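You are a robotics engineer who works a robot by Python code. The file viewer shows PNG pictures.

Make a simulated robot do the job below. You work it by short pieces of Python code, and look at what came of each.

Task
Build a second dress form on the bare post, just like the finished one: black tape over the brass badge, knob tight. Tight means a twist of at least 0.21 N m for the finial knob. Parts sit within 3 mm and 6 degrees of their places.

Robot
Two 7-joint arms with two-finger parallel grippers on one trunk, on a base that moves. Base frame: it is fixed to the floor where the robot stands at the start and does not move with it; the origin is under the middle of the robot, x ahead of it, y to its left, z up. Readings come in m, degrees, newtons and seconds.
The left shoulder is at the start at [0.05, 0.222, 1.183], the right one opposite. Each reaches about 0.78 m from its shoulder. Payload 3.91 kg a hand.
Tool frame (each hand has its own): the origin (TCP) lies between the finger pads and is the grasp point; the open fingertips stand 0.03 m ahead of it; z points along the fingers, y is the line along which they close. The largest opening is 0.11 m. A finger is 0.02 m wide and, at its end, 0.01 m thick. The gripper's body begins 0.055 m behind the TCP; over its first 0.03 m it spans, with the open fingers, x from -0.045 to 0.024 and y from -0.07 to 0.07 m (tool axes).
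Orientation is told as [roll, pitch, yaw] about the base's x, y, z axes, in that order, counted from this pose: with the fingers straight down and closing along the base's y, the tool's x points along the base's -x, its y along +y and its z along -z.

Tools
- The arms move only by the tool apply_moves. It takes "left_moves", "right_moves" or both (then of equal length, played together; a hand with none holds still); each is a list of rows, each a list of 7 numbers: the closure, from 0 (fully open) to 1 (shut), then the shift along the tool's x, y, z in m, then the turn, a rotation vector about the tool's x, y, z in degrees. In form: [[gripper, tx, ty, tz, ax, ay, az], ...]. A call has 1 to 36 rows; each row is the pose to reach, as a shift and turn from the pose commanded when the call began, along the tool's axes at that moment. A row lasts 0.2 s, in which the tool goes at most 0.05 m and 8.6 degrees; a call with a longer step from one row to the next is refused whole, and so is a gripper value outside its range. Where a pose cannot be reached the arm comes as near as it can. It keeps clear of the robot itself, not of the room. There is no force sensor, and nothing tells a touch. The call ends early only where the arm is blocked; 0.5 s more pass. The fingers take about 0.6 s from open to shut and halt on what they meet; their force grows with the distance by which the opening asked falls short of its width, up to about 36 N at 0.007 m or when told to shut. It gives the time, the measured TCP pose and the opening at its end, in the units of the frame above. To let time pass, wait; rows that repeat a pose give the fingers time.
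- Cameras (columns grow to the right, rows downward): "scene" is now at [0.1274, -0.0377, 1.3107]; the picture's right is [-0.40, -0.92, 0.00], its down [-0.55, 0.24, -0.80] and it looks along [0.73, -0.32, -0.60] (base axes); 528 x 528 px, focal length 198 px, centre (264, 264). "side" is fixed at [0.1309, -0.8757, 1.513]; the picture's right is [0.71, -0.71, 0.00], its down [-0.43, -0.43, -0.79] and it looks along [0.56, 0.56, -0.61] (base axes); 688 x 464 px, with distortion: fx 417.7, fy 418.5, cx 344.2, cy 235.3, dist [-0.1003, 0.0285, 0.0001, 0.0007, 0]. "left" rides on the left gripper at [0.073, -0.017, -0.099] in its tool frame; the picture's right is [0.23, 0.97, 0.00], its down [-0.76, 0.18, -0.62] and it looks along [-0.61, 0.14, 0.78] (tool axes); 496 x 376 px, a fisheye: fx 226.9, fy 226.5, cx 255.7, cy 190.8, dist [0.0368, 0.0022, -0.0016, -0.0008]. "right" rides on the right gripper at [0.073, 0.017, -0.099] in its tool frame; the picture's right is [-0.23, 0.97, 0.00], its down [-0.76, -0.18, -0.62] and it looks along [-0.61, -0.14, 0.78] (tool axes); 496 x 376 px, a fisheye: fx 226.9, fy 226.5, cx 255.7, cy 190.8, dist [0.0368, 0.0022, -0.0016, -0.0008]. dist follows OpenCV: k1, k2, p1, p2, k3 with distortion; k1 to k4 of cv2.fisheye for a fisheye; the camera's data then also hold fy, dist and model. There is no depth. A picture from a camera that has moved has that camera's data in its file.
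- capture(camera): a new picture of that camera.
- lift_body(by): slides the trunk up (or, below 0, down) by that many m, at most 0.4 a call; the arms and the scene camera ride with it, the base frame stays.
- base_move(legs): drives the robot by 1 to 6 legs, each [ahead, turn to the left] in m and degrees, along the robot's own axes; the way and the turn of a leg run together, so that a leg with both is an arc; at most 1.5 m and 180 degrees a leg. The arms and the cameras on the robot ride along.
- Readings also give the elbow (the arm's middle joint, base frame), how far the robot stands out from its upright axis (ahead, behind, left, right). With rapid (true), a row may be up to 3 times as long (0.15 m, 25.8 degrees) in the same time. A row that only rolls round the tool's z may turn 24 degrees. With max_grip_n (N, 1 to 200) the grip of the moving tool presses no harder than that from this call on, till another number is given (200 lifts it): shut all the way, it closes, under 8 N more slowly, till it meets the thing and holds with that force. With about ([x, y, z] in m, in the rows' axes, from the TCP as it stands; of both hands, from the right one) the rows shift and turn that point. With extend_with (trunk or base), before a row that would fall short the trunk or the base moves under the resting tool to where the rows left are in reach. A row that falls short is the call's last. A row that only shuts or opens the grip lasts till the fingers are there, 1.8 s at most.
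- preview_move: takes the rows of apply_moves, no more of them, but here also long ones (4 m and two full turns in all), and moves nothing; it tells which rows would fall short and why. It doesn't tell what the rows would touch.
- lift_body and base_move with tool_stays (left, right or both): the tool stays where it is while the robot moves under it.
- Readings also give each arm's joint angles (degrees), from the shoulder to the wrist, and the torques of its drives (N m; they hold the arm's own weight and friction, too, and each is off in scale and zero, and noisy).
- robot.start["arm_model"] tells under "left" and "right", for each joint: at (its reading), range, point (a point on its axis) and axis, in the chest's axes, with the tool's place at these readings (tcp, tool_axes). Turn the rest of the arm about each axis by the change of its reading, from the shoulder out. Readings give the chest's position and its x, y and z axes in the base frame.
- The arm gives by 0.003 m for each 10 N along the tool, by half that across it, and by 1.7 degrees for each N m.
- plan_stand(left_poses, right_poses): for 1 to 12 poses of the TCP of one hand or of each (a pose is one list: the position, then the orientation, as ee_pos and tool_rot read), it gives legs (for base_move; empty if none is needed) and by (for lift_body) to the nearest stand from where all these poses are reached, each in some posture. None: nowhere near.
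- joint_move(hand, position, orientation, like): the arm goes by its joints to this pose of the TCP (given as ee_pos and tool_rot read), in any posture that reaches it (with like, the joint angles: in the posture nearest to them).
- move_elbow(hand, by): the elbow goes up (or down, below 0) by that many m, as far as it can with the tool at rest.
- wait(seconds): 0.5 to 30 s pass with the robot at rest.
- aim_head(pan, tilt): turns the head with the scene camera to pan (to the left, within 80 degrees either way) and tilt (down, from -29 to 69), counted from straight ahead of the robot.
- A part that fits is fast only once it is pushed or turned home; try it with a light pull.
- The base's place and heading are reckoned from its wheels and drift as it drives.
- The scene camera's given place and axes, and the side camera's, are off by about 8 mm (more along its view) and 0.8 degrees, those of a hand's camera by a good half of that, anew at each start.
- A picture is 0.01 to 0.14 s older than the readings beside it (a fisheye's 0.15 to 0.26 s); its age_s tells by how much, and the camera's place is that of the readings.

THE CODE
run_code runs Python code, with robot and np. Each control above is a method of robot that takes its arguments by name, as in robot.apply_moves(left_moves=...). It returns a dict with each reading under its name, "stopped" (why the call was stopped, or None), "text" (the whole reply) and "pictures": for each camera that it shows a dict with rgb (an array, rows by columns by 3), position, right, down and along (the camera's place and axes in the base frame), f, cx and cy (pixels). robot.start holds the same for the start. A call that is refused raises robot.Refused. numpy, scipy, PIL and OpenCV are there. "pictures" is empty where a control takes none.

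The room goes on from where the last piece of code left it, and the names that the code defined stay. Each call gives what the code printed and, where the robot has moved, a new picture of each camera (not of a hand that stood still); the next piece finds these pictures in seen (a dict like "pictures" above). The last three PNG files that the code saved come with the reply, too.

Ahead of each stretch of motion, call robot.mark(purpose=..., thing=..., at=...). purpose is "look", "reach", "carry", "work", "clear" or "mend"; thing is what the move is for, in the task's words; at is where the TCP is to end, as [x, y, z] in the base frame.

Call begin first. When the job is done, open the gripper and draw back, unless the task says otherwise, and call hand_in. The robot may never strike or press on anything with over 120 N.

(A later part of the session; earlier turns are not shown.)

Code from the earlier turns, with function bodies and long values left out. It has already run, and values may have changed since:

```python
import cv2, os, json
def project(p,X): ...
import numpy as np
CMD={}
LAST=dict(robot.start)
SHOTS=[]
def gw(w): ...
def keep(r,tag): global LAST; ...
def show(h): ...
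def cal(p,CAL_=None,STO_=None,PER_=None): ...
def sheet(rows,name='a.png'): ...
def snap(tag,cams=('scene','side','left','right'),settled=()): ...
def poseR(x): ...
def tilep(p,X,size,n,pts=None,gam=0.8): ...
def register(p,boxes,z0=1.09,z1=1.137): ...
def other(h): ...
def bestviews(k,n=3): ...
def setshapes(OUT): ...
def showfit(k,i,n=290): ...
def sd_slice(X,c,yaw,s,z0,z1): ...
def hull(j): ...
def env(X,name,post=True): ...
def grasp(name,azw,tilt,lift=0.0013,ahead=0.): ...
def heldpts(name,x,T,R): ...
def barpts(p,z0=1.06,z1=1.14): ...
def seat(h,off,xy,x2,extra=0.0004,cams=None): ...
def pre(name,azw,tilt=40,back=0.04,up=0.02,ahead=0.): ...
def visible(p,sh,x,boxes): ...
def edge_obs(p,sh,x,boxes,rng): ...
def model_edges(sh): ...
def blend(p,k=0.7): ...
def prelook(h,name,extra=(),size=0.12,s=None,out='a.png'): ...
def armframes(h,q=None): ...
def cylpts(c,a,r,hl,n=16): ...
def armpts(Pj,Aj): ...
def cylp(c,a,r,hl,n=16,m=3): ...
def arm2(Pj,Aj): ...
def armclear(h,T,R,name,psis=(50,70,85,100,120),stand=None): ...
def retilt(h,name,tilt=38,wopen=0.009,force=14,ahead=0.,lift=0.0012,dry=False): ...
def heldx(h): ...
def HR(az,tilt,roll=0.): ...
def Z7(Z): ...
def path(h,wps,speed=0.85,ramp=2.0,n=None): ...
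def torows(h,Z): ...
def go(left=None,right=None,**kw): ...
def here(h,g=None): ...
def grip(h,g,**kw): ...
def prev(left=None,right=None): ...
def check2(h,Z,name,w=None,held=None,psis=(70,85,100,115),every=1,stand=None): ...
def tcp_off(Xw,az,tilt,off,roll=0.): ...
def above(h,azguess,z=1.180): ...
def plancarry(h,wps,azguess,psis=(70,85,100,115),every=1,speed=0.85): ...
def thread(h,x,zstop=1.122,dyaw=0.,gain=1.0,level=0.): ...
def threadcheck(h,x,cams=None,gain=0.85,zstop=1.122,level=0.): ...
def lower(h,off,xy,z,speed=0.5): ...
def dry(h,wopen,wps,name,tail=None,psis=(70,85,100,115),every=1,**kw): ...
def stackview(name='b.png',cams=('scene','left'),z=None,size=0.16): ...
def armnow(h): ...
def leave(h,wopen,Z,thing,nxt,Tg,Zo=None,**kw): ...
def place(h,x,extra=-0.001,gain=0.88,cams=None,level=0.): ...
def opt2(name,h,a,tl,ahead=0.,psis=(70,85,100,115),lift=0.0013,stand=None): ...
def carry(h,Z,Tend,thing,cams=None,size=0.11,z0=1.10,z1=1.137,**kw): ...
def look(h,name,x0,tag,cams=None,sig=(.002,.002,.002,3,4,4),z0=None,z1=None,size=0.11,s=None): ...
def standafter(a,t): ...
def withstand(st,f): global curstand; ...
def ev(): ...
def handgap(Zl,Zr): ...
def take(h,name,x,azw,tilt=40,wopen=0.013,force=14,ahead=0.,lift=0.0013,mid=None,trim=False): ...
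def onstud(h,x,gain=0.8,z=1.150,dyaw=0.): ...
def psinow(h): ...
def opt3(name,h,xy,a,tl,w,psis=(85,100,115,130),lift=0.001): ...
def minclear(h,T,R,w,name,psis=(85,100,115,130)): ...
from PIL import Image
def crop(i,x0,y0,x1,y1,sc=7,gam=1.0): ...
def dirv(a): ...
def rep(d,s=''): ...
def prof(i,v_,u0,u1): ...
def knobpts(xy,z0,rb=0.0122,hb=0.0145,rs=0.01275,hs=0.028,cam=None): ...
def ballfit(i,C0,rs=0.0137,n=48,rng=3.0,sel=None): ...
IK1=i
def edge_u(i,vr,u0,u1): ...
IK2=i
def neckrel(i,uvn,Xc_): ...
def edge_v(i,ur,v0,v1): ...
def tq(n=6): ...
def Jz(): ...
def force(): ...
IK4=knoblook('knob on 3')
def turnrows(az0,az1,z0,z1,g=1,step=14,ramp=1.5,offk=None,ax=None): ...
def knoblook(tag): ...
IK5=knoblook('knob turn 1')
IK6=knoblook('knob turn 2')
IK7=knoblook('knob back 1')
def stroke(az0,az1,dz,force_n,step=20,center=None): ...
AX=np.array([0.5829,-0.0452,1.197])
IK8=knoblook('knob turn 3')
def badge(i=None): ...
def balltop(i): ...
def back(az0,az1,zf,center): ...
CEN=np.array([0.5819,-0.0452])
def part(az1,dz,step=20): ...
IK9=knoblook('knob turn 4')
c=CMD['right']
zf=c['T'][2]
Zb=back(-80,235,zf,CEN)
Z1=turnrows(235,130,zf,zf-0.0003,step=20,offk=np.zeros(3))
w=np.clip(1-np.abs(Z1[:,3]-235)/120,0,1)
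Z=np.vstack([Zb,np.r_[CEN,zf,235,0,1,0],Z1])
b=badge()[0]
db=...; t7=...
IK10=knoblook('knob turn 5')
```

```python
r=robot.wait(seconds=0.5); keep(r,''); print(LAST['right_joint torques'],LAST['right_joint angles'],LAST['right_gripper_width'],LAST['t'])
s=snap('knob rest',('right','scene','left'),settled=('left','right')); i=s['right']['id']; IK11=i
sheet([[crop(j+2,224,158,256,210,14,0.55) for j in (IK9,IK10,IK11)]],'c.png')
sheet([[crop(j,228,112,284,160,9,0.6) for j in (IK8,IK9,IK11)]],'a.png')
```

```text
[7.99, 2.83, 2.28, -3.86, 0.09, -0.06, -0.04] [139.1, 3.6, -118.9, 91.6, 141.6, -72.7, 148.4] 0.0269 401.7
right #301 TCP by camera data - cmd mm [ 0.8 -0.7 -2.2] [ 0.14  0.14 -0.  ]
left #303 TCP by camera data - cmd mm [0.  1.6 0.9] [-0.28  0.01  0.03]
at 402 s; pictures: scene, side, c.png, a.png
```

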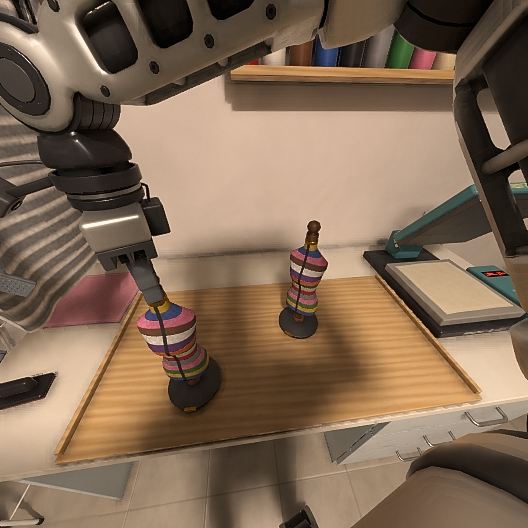

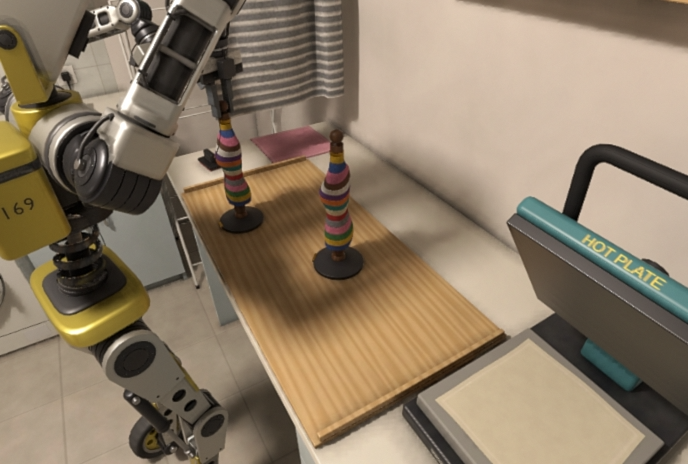

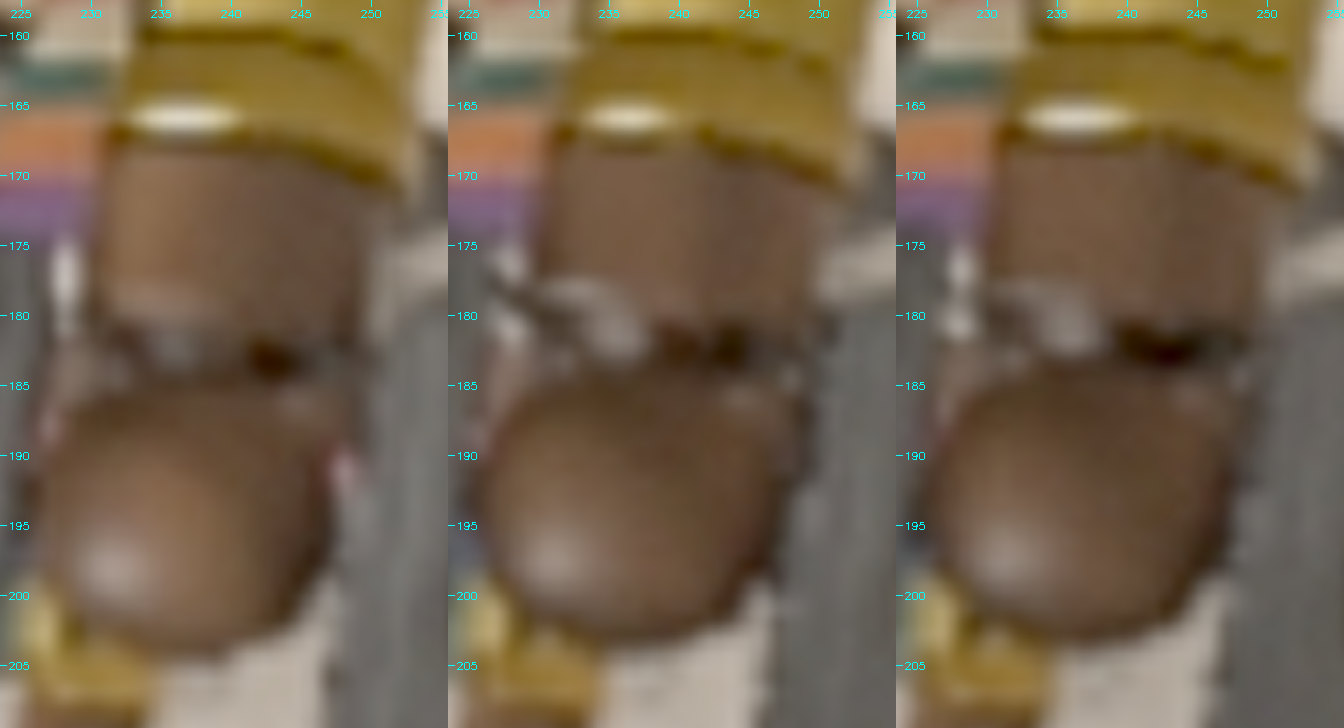

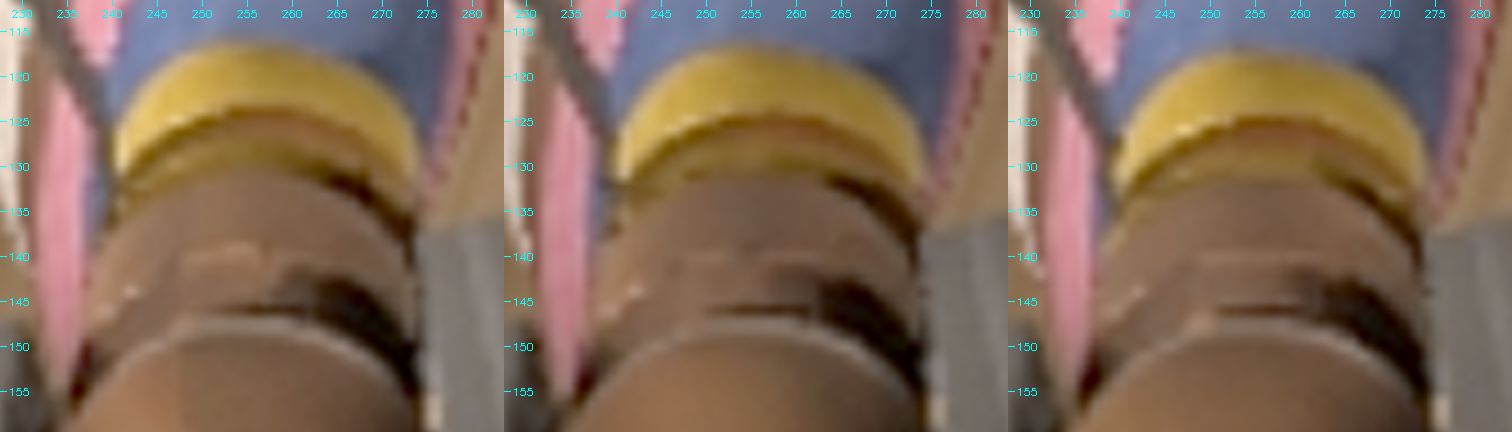

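```python
def t7mean(n=4):
    v=[LAST['right_joint torques'][6]]
    for k in range(n-1):
        r=robot.wait(seconds=0.5); keep(r,''); v.append(LAST['right_joint torques'][6])
    print('tq7',v,np.mean(v).round(3)); return np.mean(v)
def check():
    t=LAST['right_joint torques'][6]
    if t>0.075: t=t7mean(3)
    b=badge()[0]; return t>0.085 or np.linalg.norm(b-[241.2,9.7])>2
c=CMD['right']; zf=c['T'][2]
Zb=back(-80,235,zf,CEN); Z1=turnrows(235,130,zf,zf-0.0003,step=20,offk=np.zeros(3)); w=np.clip(1-np.abs(Z1[:,3]-235)/120,0,1); Z1[:,:2]+=np.outer(w,CEN-AX[:2])
Z=np.vstack([Zb,np.r_[CEN,zf,235,0,1,0],Z1])
go(right=Z,max_grip_n=8); force(); stop=check()
if not stop: part(25,0.0003); stop=check()
if not stop: part(-80,0.0003); stop=check()
print(stop)
IK12=knoblook('knob turn 6')
sheet([[crop(i+2,224,158,256,210,14,0.55) for i in (IK9,IK11,IK12)]],'c.png')
```

```text
right at [ 0.5836 -0.0459  1.1938] az,tilt [129.7   0.2] err mm [ 0.8 -0.7 -0.7] rot [ 0.09  0.2  -0.3 ] w 0.0269 q [115.8, 10.1, -91.5, 91.7, 115.7, -92.0, -45.7] elbow [0.5385, -0.3297, 1.3623] chest [0.2081, -0.0865, 1.2351]
torques [9.74, 2.49, 3.27, -1.96, -0.06, -0.63, 0.05] force by the hand [-0.6 -3.3  1.3] tq7 0.04
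right at [ 0.5849 -0.0456  1.1937] az,tilt [24.7  0.1] err mm [ 2.  -0.4 -0.5] rot [ 0.4   0.08 -0.3 ] w 0.0269 q [128.8, 8.0, -106.7, 91.6, 128.9, -80.6, 52.1] elbow [0.5033, -0.3249, 1.4168] chest [0.2083, -0.0865, 1.2347]
torques [9.12, 1.9, 2.73, -3.16, 0.16, -0.63, 0.06] force by the hand [-0.9 -3.   0.6] tq7 0.05
[241.2961   9.4912]
right at [ 0.5845 -0.0456  1.1933] az,tilt [-80.1  -0.1] err mm [ 1.6 -0.4 -0.6] rot [ 0.05  0.31 -0.1 ] w 0.0272 q [139.8, 3.1, -119.9, 91.5, 142.7, -72.2, 147.7] elbow [0.4669, -0.2981, 1.4548] chest [0.2084, -0.0868, 1.2348]
torques [8.31, 2.28, 2.24, -4.1, 0.15, -0.09, 0.13] force by the hand [ 0.9 -0.8 -0.3] tq7 0.12
[241.0604   9.8583]
tq7 [0.13, -0.12, -0.1] -0.03
False
right #304 TCP by camera data - cmd mm [ 0.7 -1.  -0.2] [0.09 0.28 0.1 ]
left #306 TCP by camera data - cmd mm [0.1 1.6 0.9] [-0.28  0.01  0.03]
at 413 s; pictures: scene, side, a.png, b.png, c.png
```

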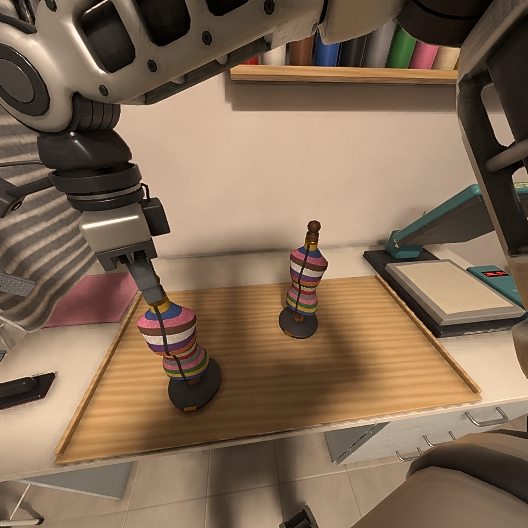

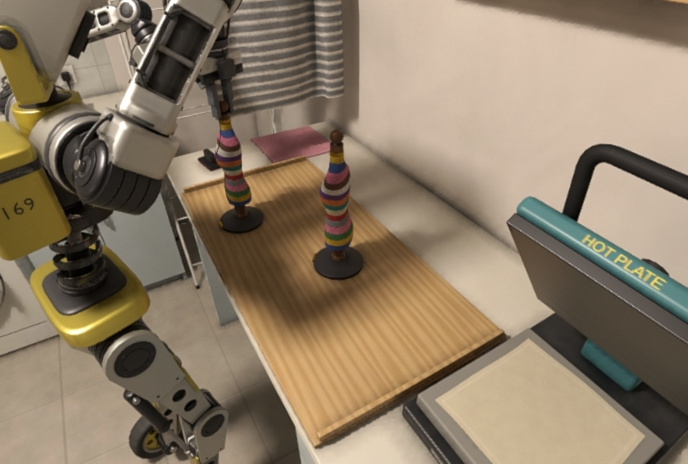

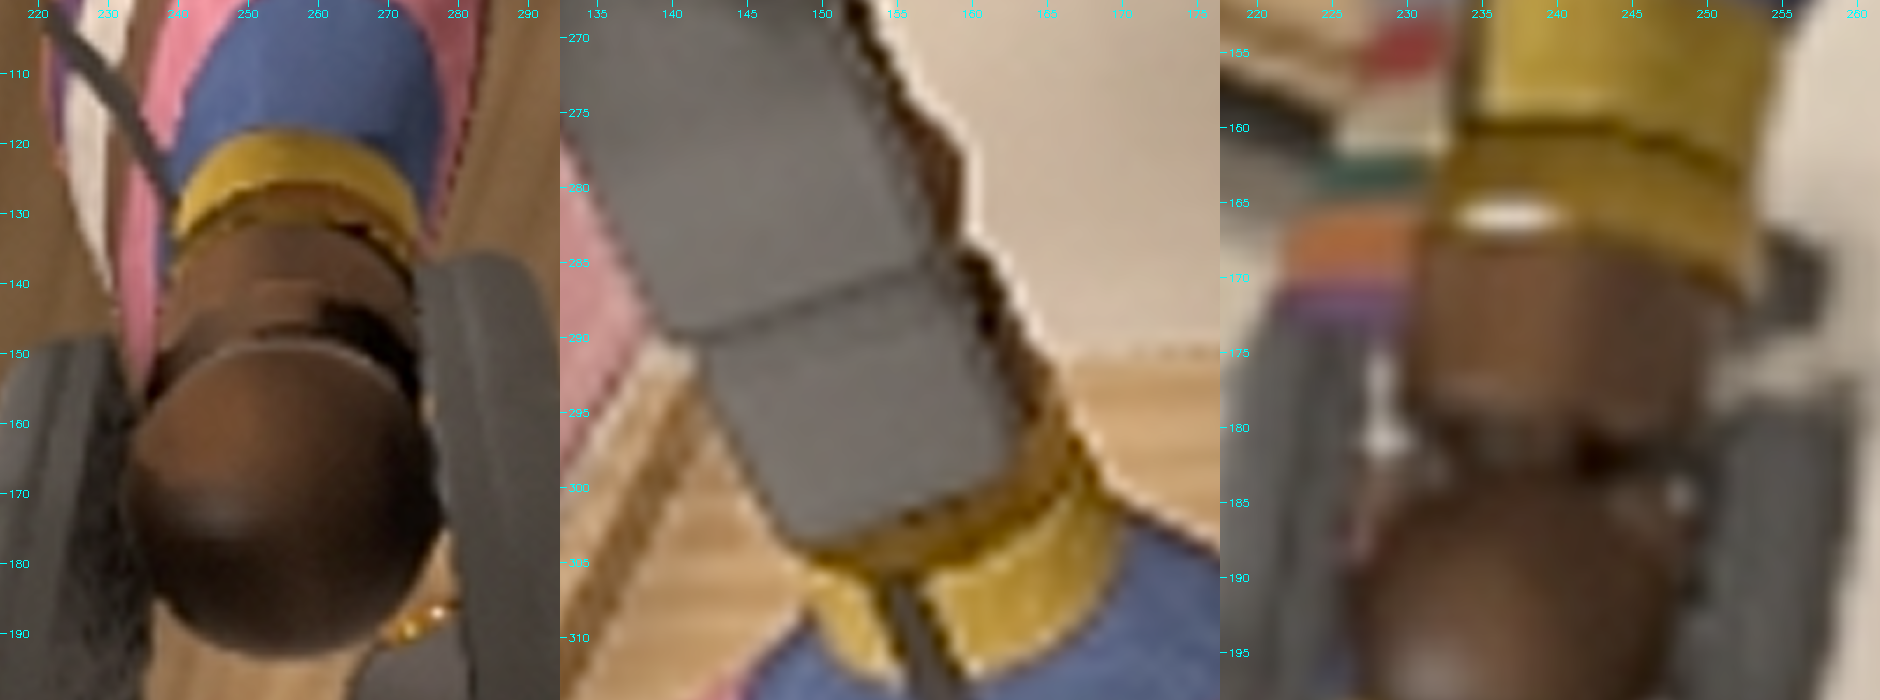

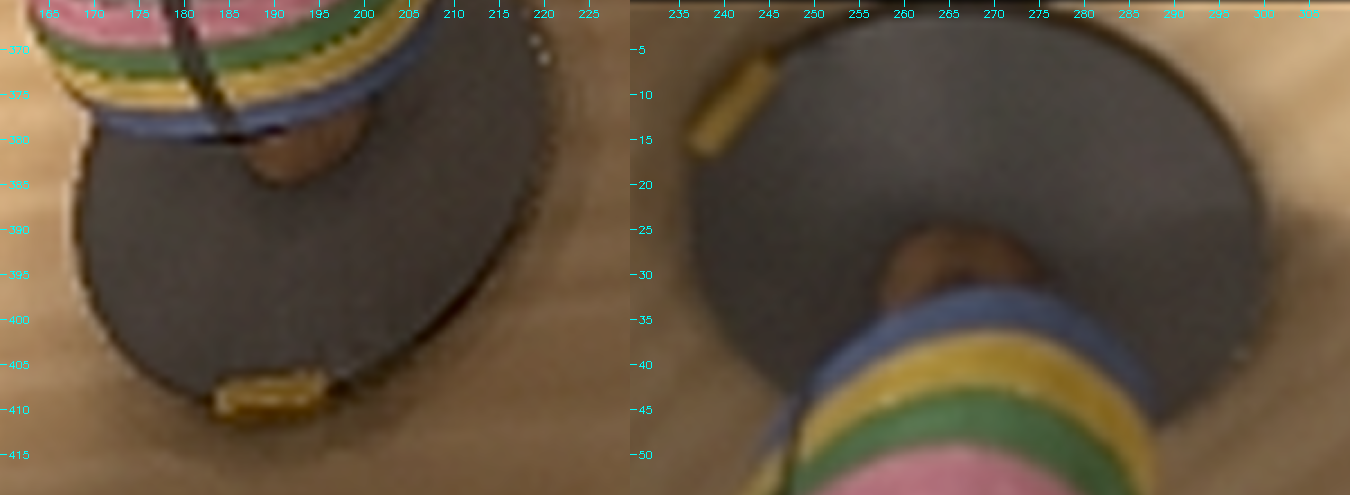

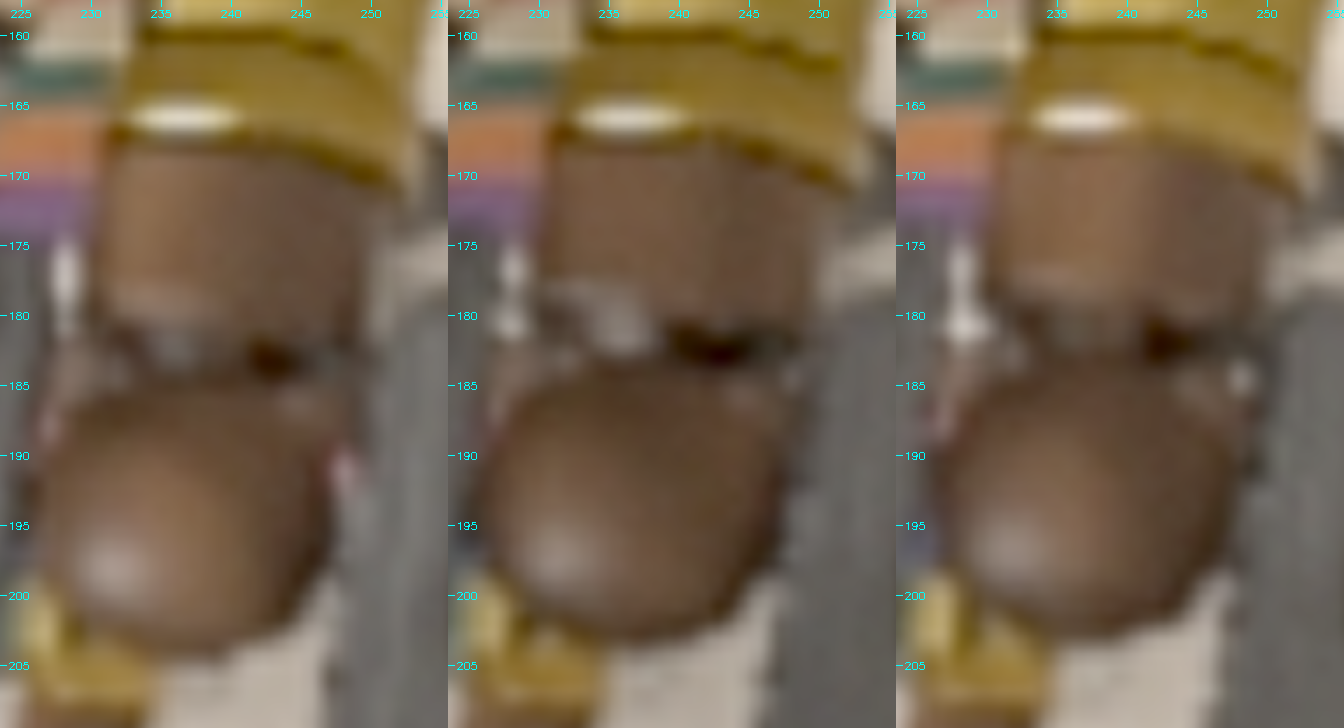

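```python
from scipy.ndimage import map_coordinates as mc
def unroll(im,p,zb,S=None,th=np.arange(-80,81,2.),zs=np.linspace(0.003,0.0115,9),R=0.0125,du=(1.35,1.5)):
    S=np.array([0.5808,-0.0472]) if S is None else S; a0=np.degrees(np.arctan2(*(p['position'][:2]-S)[::-1])); out=[]
    for z in zs:
        X=np.c_[S[0]+R*np.cos(np.radians(a0+th)),S[1]+R*np.sin(np.radians(a0+th)),np.full(len(th),zb+z)]; uv=project(p,X)+du
        out.append(np.stack([mc(im[...,k].astype(float),[uv[:,1],uv[:,0]],order=3) for k in range(3)],1))
    return np.array(out)
pl=cal(SHOTS[IK6+2]); TH=np.arange(-80,81,2.)
Us=[unroll(SHOTS[i+2]['rgb'],pl,zb) for i,zb in ((IK6,1.1548),(IK8,1.154),(IK9,1.1531),(IK11,1.1522),(IK12,1.1514))]
Ls=[np.log(U_.sum(2).mean(0)) for U_ in Us]; Ls=[l-l[10:-10].mean() for l in Ls]; M=np.mean(Ls,0)
img=np.full((5*130+20,1300,3),255,np.uint8)
for k,(l,U_) in enumerate(zip(Ls,Us)):
    x0=int(20+(4-k)*45*3.4); 
    for sgn,xo in ((1,x0),):
        pts_=np.c_[xo+(TH+80)*3.4,k*130+90-(l-M)*300].astype(np.int32); cv2.polylines(img,[pts_],False,(0,0,0),2)
        st=cv2.resize(np.clip(128+600*(l-M),0,255)[None].astype(np.uint8),(int(160*3.4),30),interpolation=cv2.INTER_LINEAR); img[k*130+10:k*130+40,xo:xo+st.shape[1]]=st[...,None]
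Image.fromarray(img).save('a.png')
for k in range(4):
    cs=[]
    for sh in range(-60,61,3):
        a=(Ls[k]-M); b=(Ls[k+1]-M); idx=np.arange(8,len(TH)-8); j=idx+sh; ok=(j>=8)&(j<len(TH)-8)
        if ok.sum()>20: cs.append((round(float(np.corrcoef(a[idx[ok]],b[j[ok]])[0,1]),2),sh*2))
    print(k,sorted(cs)[::-1][:4])
```

```text
0 [(0.83, 78), (0.81, 84), (0.79, 72), (0.64, 66)]
1 [(0.9, 54), (0.83, -12), (0.81, -18), (0.78, 60)]
2 [(0.77, 54), (0.64, 48), (0.59, 60), (0.46, 42)]
3 [(0.93, -72), (0.91, -78), (0.9, -84), (0.82, -66)]
at 413 s; pictures: a.png
```

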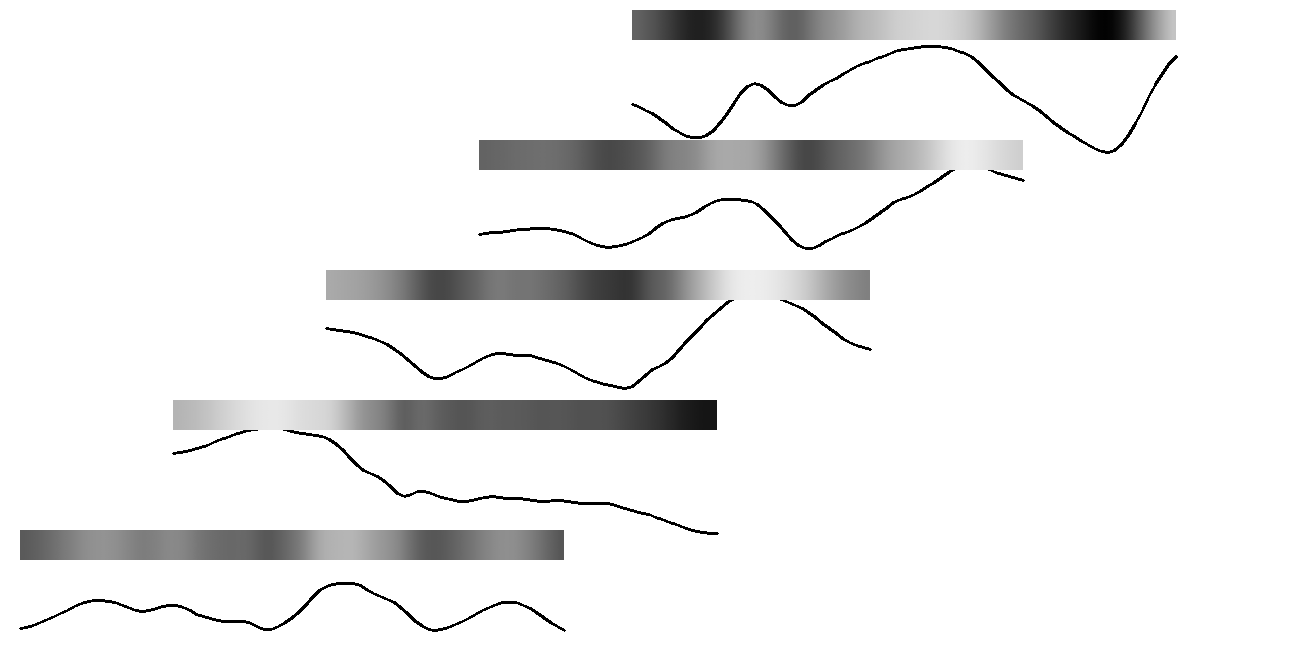

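```python
def avgcap(cam,n=8): return np.mean([robot.capture(camera=cam)['pictures'][cam]['rgb'].astype(np.float32) for k in range(n)],0)
def cropim(im,x0,y0,x1,y1,sc,gain=1.0,gam=0.6):
    im=(255*np.clip(gain*im/255.,0,1)**gam).astype(np.uint8); M=np.array([[sc,0,(0.5-x0)*sc-0.5],[0,sc,(0.5-y0)*sc-0.5]]); return cv2.warpAffine(im,M,((x1-x0)*sc,(y1-y0)*sc),flags=cv2.INTER_CUBIC)
FR=[(CMD['right']['az'],avgcap('left'),avgcap('right'))]
c=CMD['right']; go(right=turnrows(c['az'],-98,c['T'][2],c['T'][2],step=8,ramp=1,offk=np.zeros(3))); force()
t7mean(4)
FR.append((CMD['right']['az'],avgcap('left'),avgcap('right')))
def cmpfr(a,b,name='a.png'):
    def enh(im,box,sc):
        g=np.log(im.sum(2)+3); g=cv2.GaussianBlur(g,(0,0),0.5)-cv2.GaussianBlur(g,(0,0),3.0); g=np.clip(128+g*900,0,255); return cropim(np.repeat(g[...,None],3,2),*box,sc,gam=1.0)
    bl=(224,160,256,208); br=(228,122,284,198)
    sheet([[cropim(FR[k][1],*bl,9,1.6) for k in (a,b)]+[enh(FR[k][1],bl,9) for k in (a,b)]],name)
    sheet([[cropim(FR[k][2],*br,6,1.6) for k in (a,b)]+[enh(FR[k][2],br,6) for k in (a,b)]],'b.png')
    L=[np.log(unroll(FR[k][1],pl,1.1514).sum(2).mean(0)) for k in (a,b)]; img=np.full((400,1000,3),255,np.uint8)
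    for l,col in zip(L,((0,0,255),(255,0,0))): cv2.polylines(img,[np.c_[20+(TH+80)*6,200-(l-l[10:-10].mean())*600].astype(np.int32)],False,col,2)
    for t in range(-80,81,20): cv2.putText(img,str(t),(10+(t+80)*6,390),0,0.5,(0,0,0),1)
    Image.fromarray(img).save('c.png')
cmpfr(0,1); print(badge())
```

```text
right at [ 0.5831 -0.0457  1.1922] az,tilt [-98.1  -0.1] err mm [ 0.2 -0.5 -1.7] rot [ 0.13  0.18 -0.1 ] w 0.0269 q [143.0, 1.3, -123.7, 91.6, 147.3, -70.0, 162.5] elbow [0.4548, -0.2923, 1.4647] chest [0.2076, -0.0878, 1.2339]
torques [8.26, 3.26, 2.24, -4.04, 0.07, 0.14, 0.08] force by the hand [ 1.8 -0.3  0.2] tq7 0.07
tq7 [0.08, -0.04, -0.03, -0.02] -0.002
(array([241.3868,   9.8855]), np.float64(2.508690293119368))
at 416 s; pictures: scene, right, side, a.png, b.png, c.png
```

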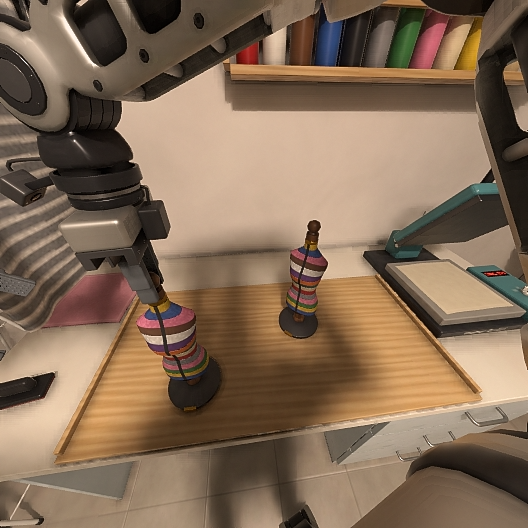

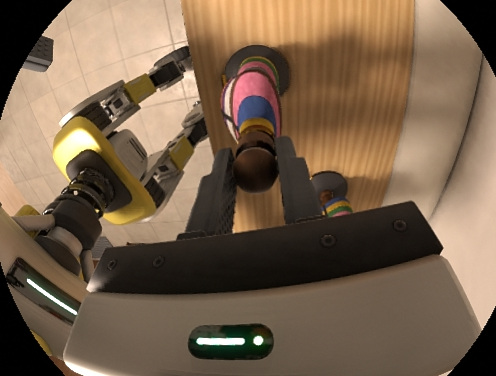

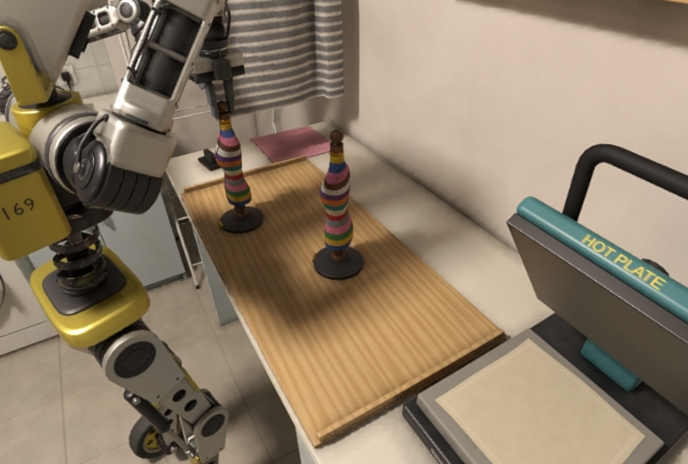

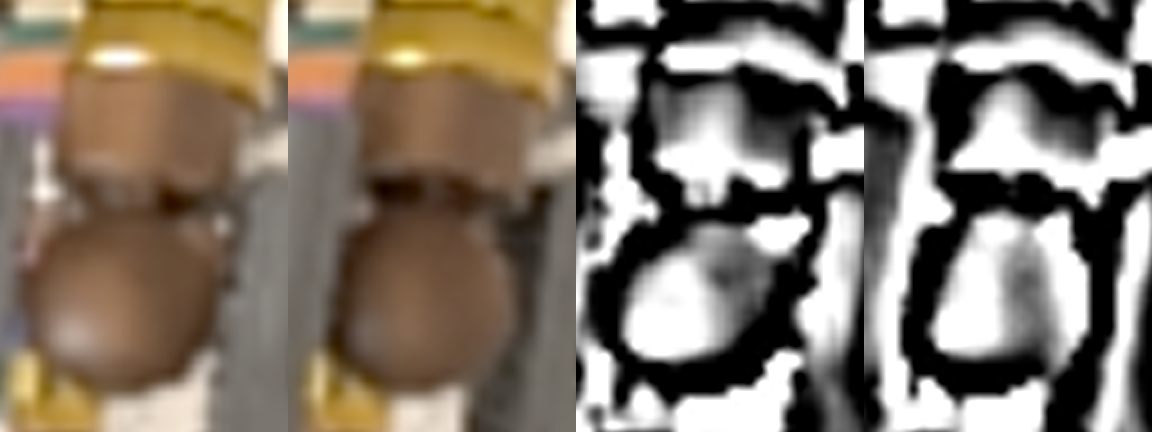

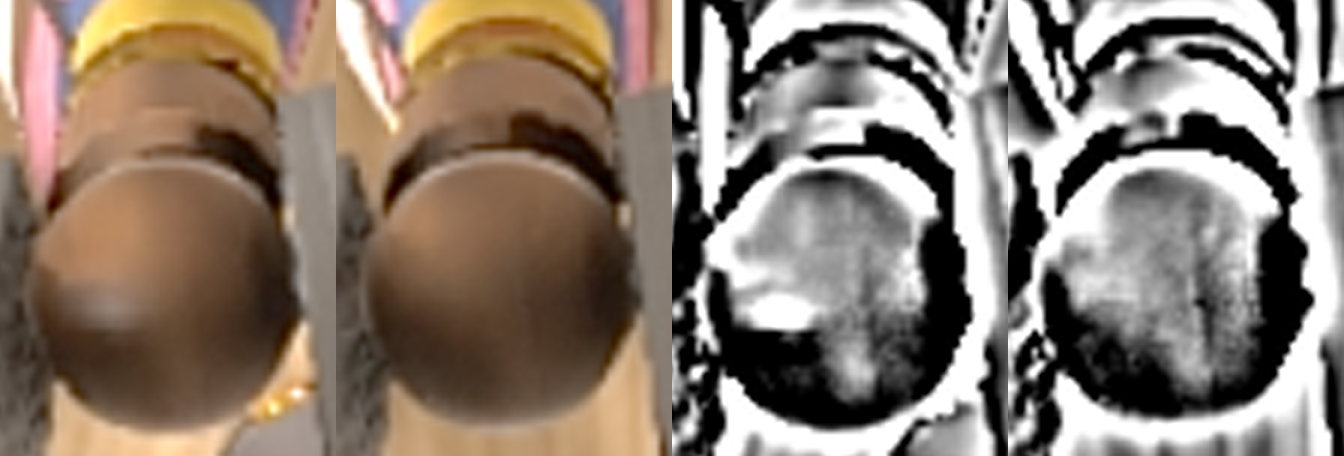

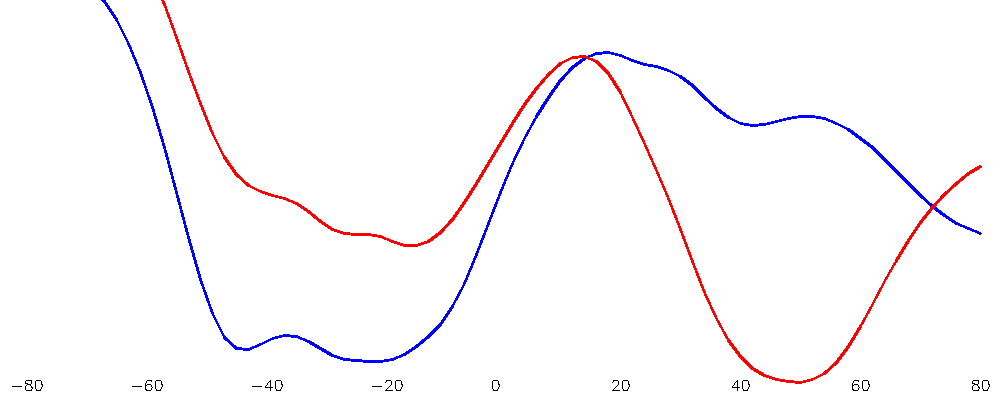

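```python
def enh2(im,box=(228,140,284,198),sc=6,gain=2500,s1=(0.6,1.6),s2=2.2):
    g=np.log(im.astype(np.float32).sum(2)+3); a=cv2.GaussianBlur(g,(0,0),0.7); b=cv2.GaussianBlur(g,(0,0),s2); d=a-b
    m=np.zeros_like(d); cv2.circle(m,(255,170),19,1,-1); d=d-cv2.GaussianBlur(d*m,(0,0),3)/(cv2.GaussianBlur(m,(0,0),3)+1e-3); g=np.clip(128+d*m*gain,0,255)
    return cropim(np.repeat(g[...,None],3,2),*box,sc,gam=1.0)
sheet([[enh2(SHOTS[i]['rgb']) for i in (IK1,IK2,IK6,IK8)],[enh2(im) for im in (SHOTS[IK9]['rgb'],SHOTS[IK11]['rgb'],FR[0][2],FR[1][2])]],'a.png')
```

```text
at 416 s; pictures: a.png
```

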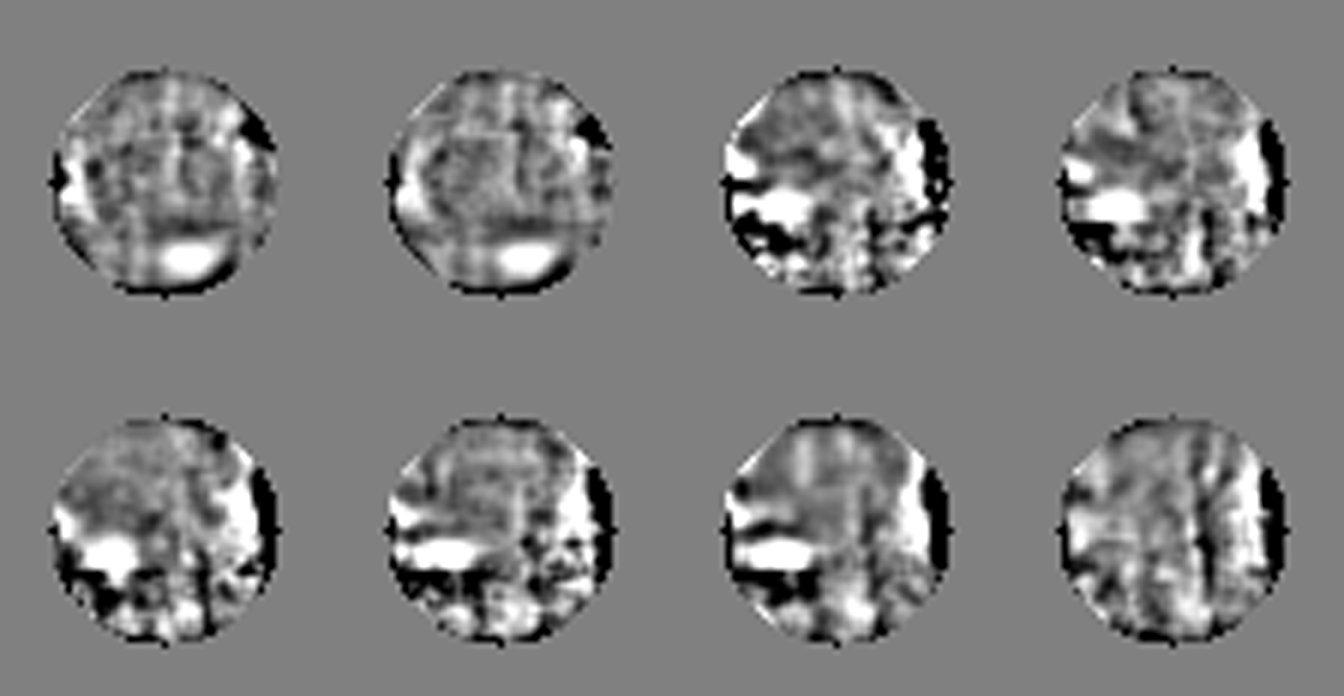

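```python
c=CMD['right']; zf=c['T'][2]; CEN=np.array([0.5820,-0.0452]); AX=np.array([0.5824,-0.0450,1.197])
Zb=back(-98,200,zf,CEN); Z1=turnrows(200,160,zf,zf-0.0001,step=12,offk=np.zeros(3)); w=np.clip(1-np.abs(Z1[:,3]-200)/120,0,1); Z1[:,:2]+=np.outer(w,CEN-AX[:2])
Z=np.vstack([Zb,np.r_[CEN,zf,200,0,1,0],Z1])
go(right=Z,max_grip_n=16); force(); print(badge()[0])
if LAST['right_joint torques'][6]>0.13: t7mean(4)
IK13=knoblook('knob turn 7')
```

```text
right at [ 0.5828 -0.0454  1.192 ] az,tilt [160.3   0.2] err mm [ 0.7 -0.3 -1.8] rot [0.16 0.15 0.3 ] w 0.0267 q [109.8, 9.9, -84.5, 91.7, 110.1, -97.8, -73.9] elbow [0.5456, -0.3292, 1.3372] chest [0.2079, -0.0873, 1.2335]
torques [9.69, 1.45, 3.67, -1.42, 0.07, -0.58, 0.13] force by the hand [-1.7 -2.6  1.3] tq7 0.12
[240.8529  10.1648]
right #307 TCP by camera data - cmd mm [ 2.3 -0.3 -0.4] [0.27 0.21 0.2 ]
left #309 TCP by camera data - cmd mm [0.2 1.9 0.8] [-0.29  0.01  0.03]
at 422 s; pictures: scene, right, side, a.png, b.png
```

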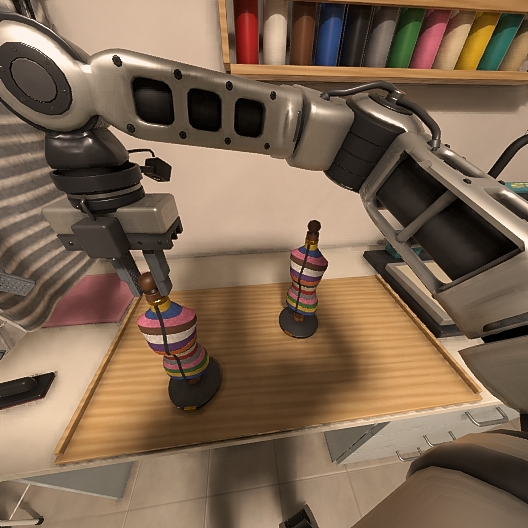

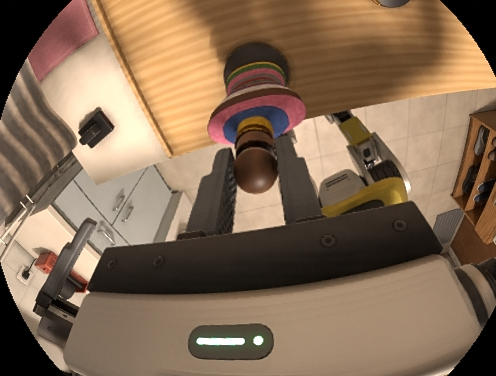

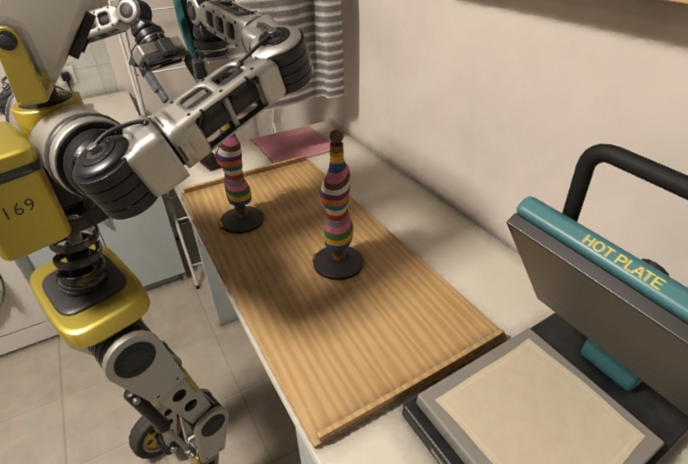

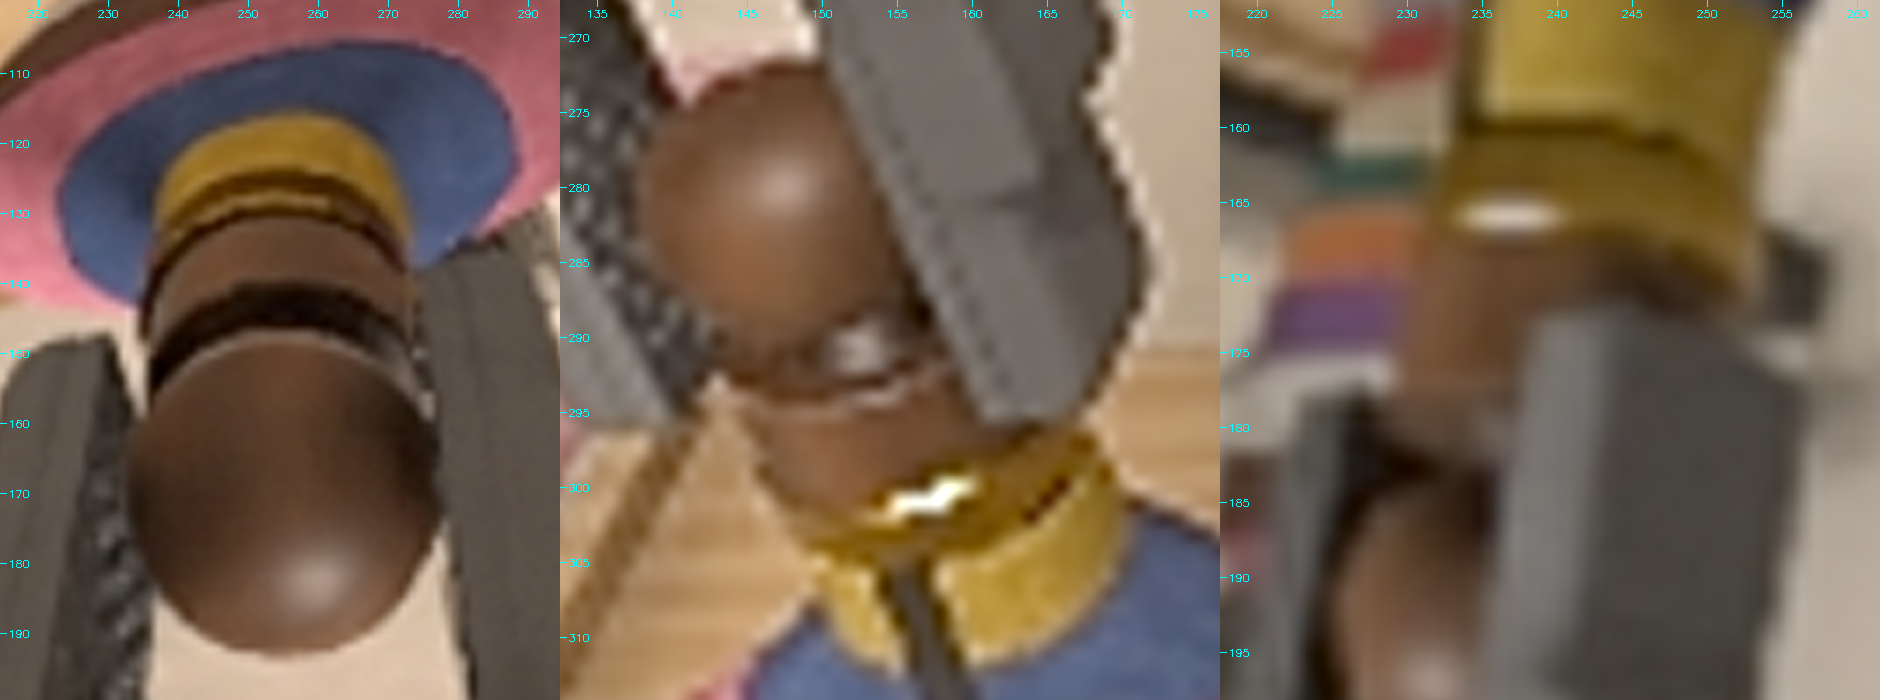

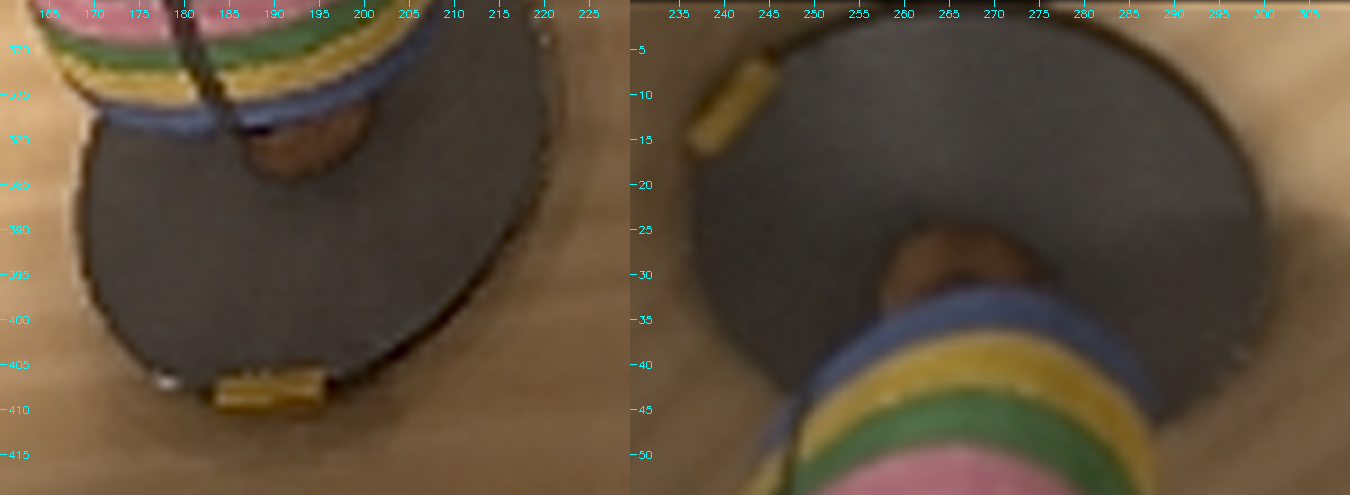

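```python
c=CMD['right']; go(right=turnrows(c['az'],120,c['T'][2],c['T'][2],step=12,offk=np.zeros(3))); force(); print(badge()[0])
t7mean(3); show('right')
```

```text
right at [ 0.5829 -0.0453  1.1919] az,tilt [120.1  -0.3] err mm [ 0.5 -0.3 -1.9] rot [-0.36  0.02  0.1 ] w 0.0267 q [113.9, 9.8, -89.4, 91.6, 113.7, -94.1, -35.2] elbow [0.5404, -0.3292, 1.3556] chest [0.2097, -0.087, 1.2352]
torques [10.17, 0.74, 4.37, -1.94, 0.27, -0.22, 0.13] force by the hand [-2.3 -0.5  2.7] tq7 0.12
[241.1586  10.314 ]
tq7 [0.13, 0.02, -0.02] 0.043
right at [ 0.5828 -0.0453  1.1919] az,tilt [120.1  -0.3] err mm [ 0.4 -0.3 -1.9] rot [-0.36  0.02  0.1 ] w 0.0267 q [114.0, 9.8, -89.4, 91.7, 113.7, -94.1, -35.2] elbow [0.5404, -0.3292, 1.3556] chest [0.2098, -0.0871, 1.2352]
at 425 s; pictures: scene, right, side
```

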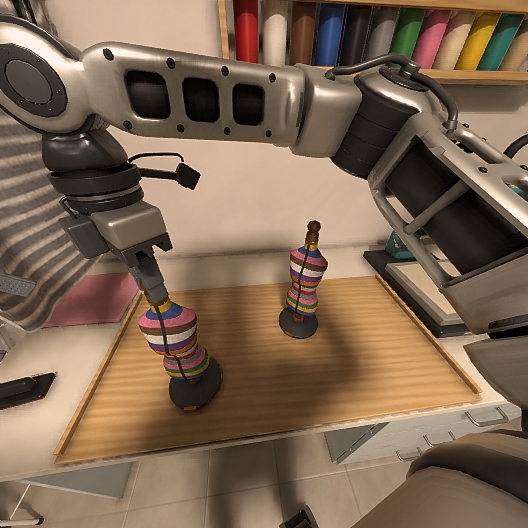

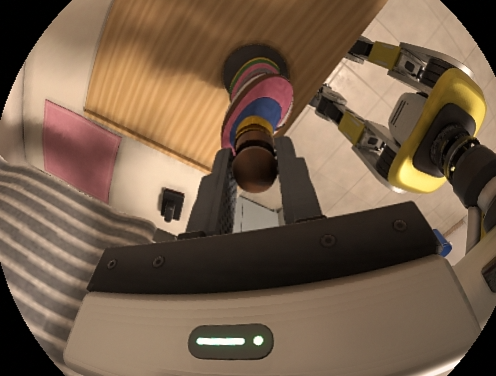

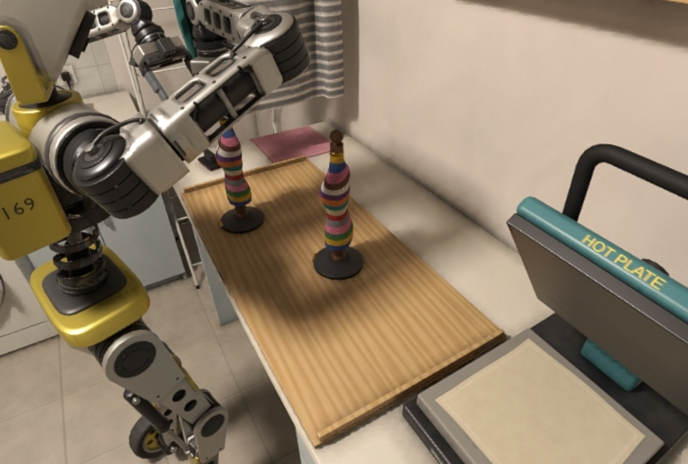

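```python
FR.append((CMD['right']['az'],avgcap('left'),avgcap('right')))
c=CMD['right']; go(right=turnrows(c['az'],100,c['T'][2],c['T'][2],step=12,ramp=0.5,offk=np.zeros(3))); force(); print(LAST['t'])
FR.append((CMD['right']['az'],avgcap('left',12),avgcap('right',12)))
cmpfr(0,3)
def vedge(im,u0,u1,v0,v1,kind='grad'):
    g=cv2.GaussianBlur(im.astype(np.float32),(0,0),0.5)[:,u0:u1+1].mean(1)
    if kind=='grad': d=np.linalg.norm(np.diff(g,axis=0),axis=1); k=np.arange(v0,v1); w=d[k]**3; return ((k+0.5)*w).sum()/w.sum()
    k=np.arange(v0,v1); s=g.sum(1)[k]; w=(s.max()-s)**3 if kind=='dark' else (s-s.min())**3; return (k*w).sum()/w.sum()
for nm,im in [(str(i),SHOTS[i+2]['rgb']) for i in (IK6,IK8,IK9,IK11,IK12)]+[('FR%d'%k,FR[k][1]) for k in range(4)]:
    a=vedge(im,236,242,157,163,'dark'); b=vedge(im,236,239,201,209); h=vedge(im,230,233,193,202,'bright'); print(nm,round(a,2),round(b,2),round(b-a,2),round(h-a,2))
```

```text
right at [ 0.5819 -0.046   1.1939] az,tilt [100.1  -0.1] err mm [-0.5 -1.   0.1] rot [-0.13  0.18  0.1 ] w 0.0267 q [115.2, 9.8, -90.8, 91.6, 115.1, -92.8, -15.8] elbow [0.5355, -0.33, 1.3617] chest [0.2095, -0.087, 1.2352]
torques [10.19, 1.12, 4.01, -2.64, 0.14, -0.05, 0.21] force by the hand [-1.   0.   2.3] tq7 0.2
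425.6
286 160.76 206.61 45.85 38.28
292 160.73 206.23 45.5 37.89
295 160.75 205.24 44.49 37.24
301 160.79 204.25 43.46 36.13
304 160.72 203.86 43.14 35.77
FR0 160.71 203.87 43.15 35.78
FR1 160.72 203.81 43.09 35.72
FR2 161.17 203.98 42.8 36.24
FR3 161.43 203.92 42.49 35.29
at 426 s; pictures: scene, right, side, a.png, b.png, c.png
```

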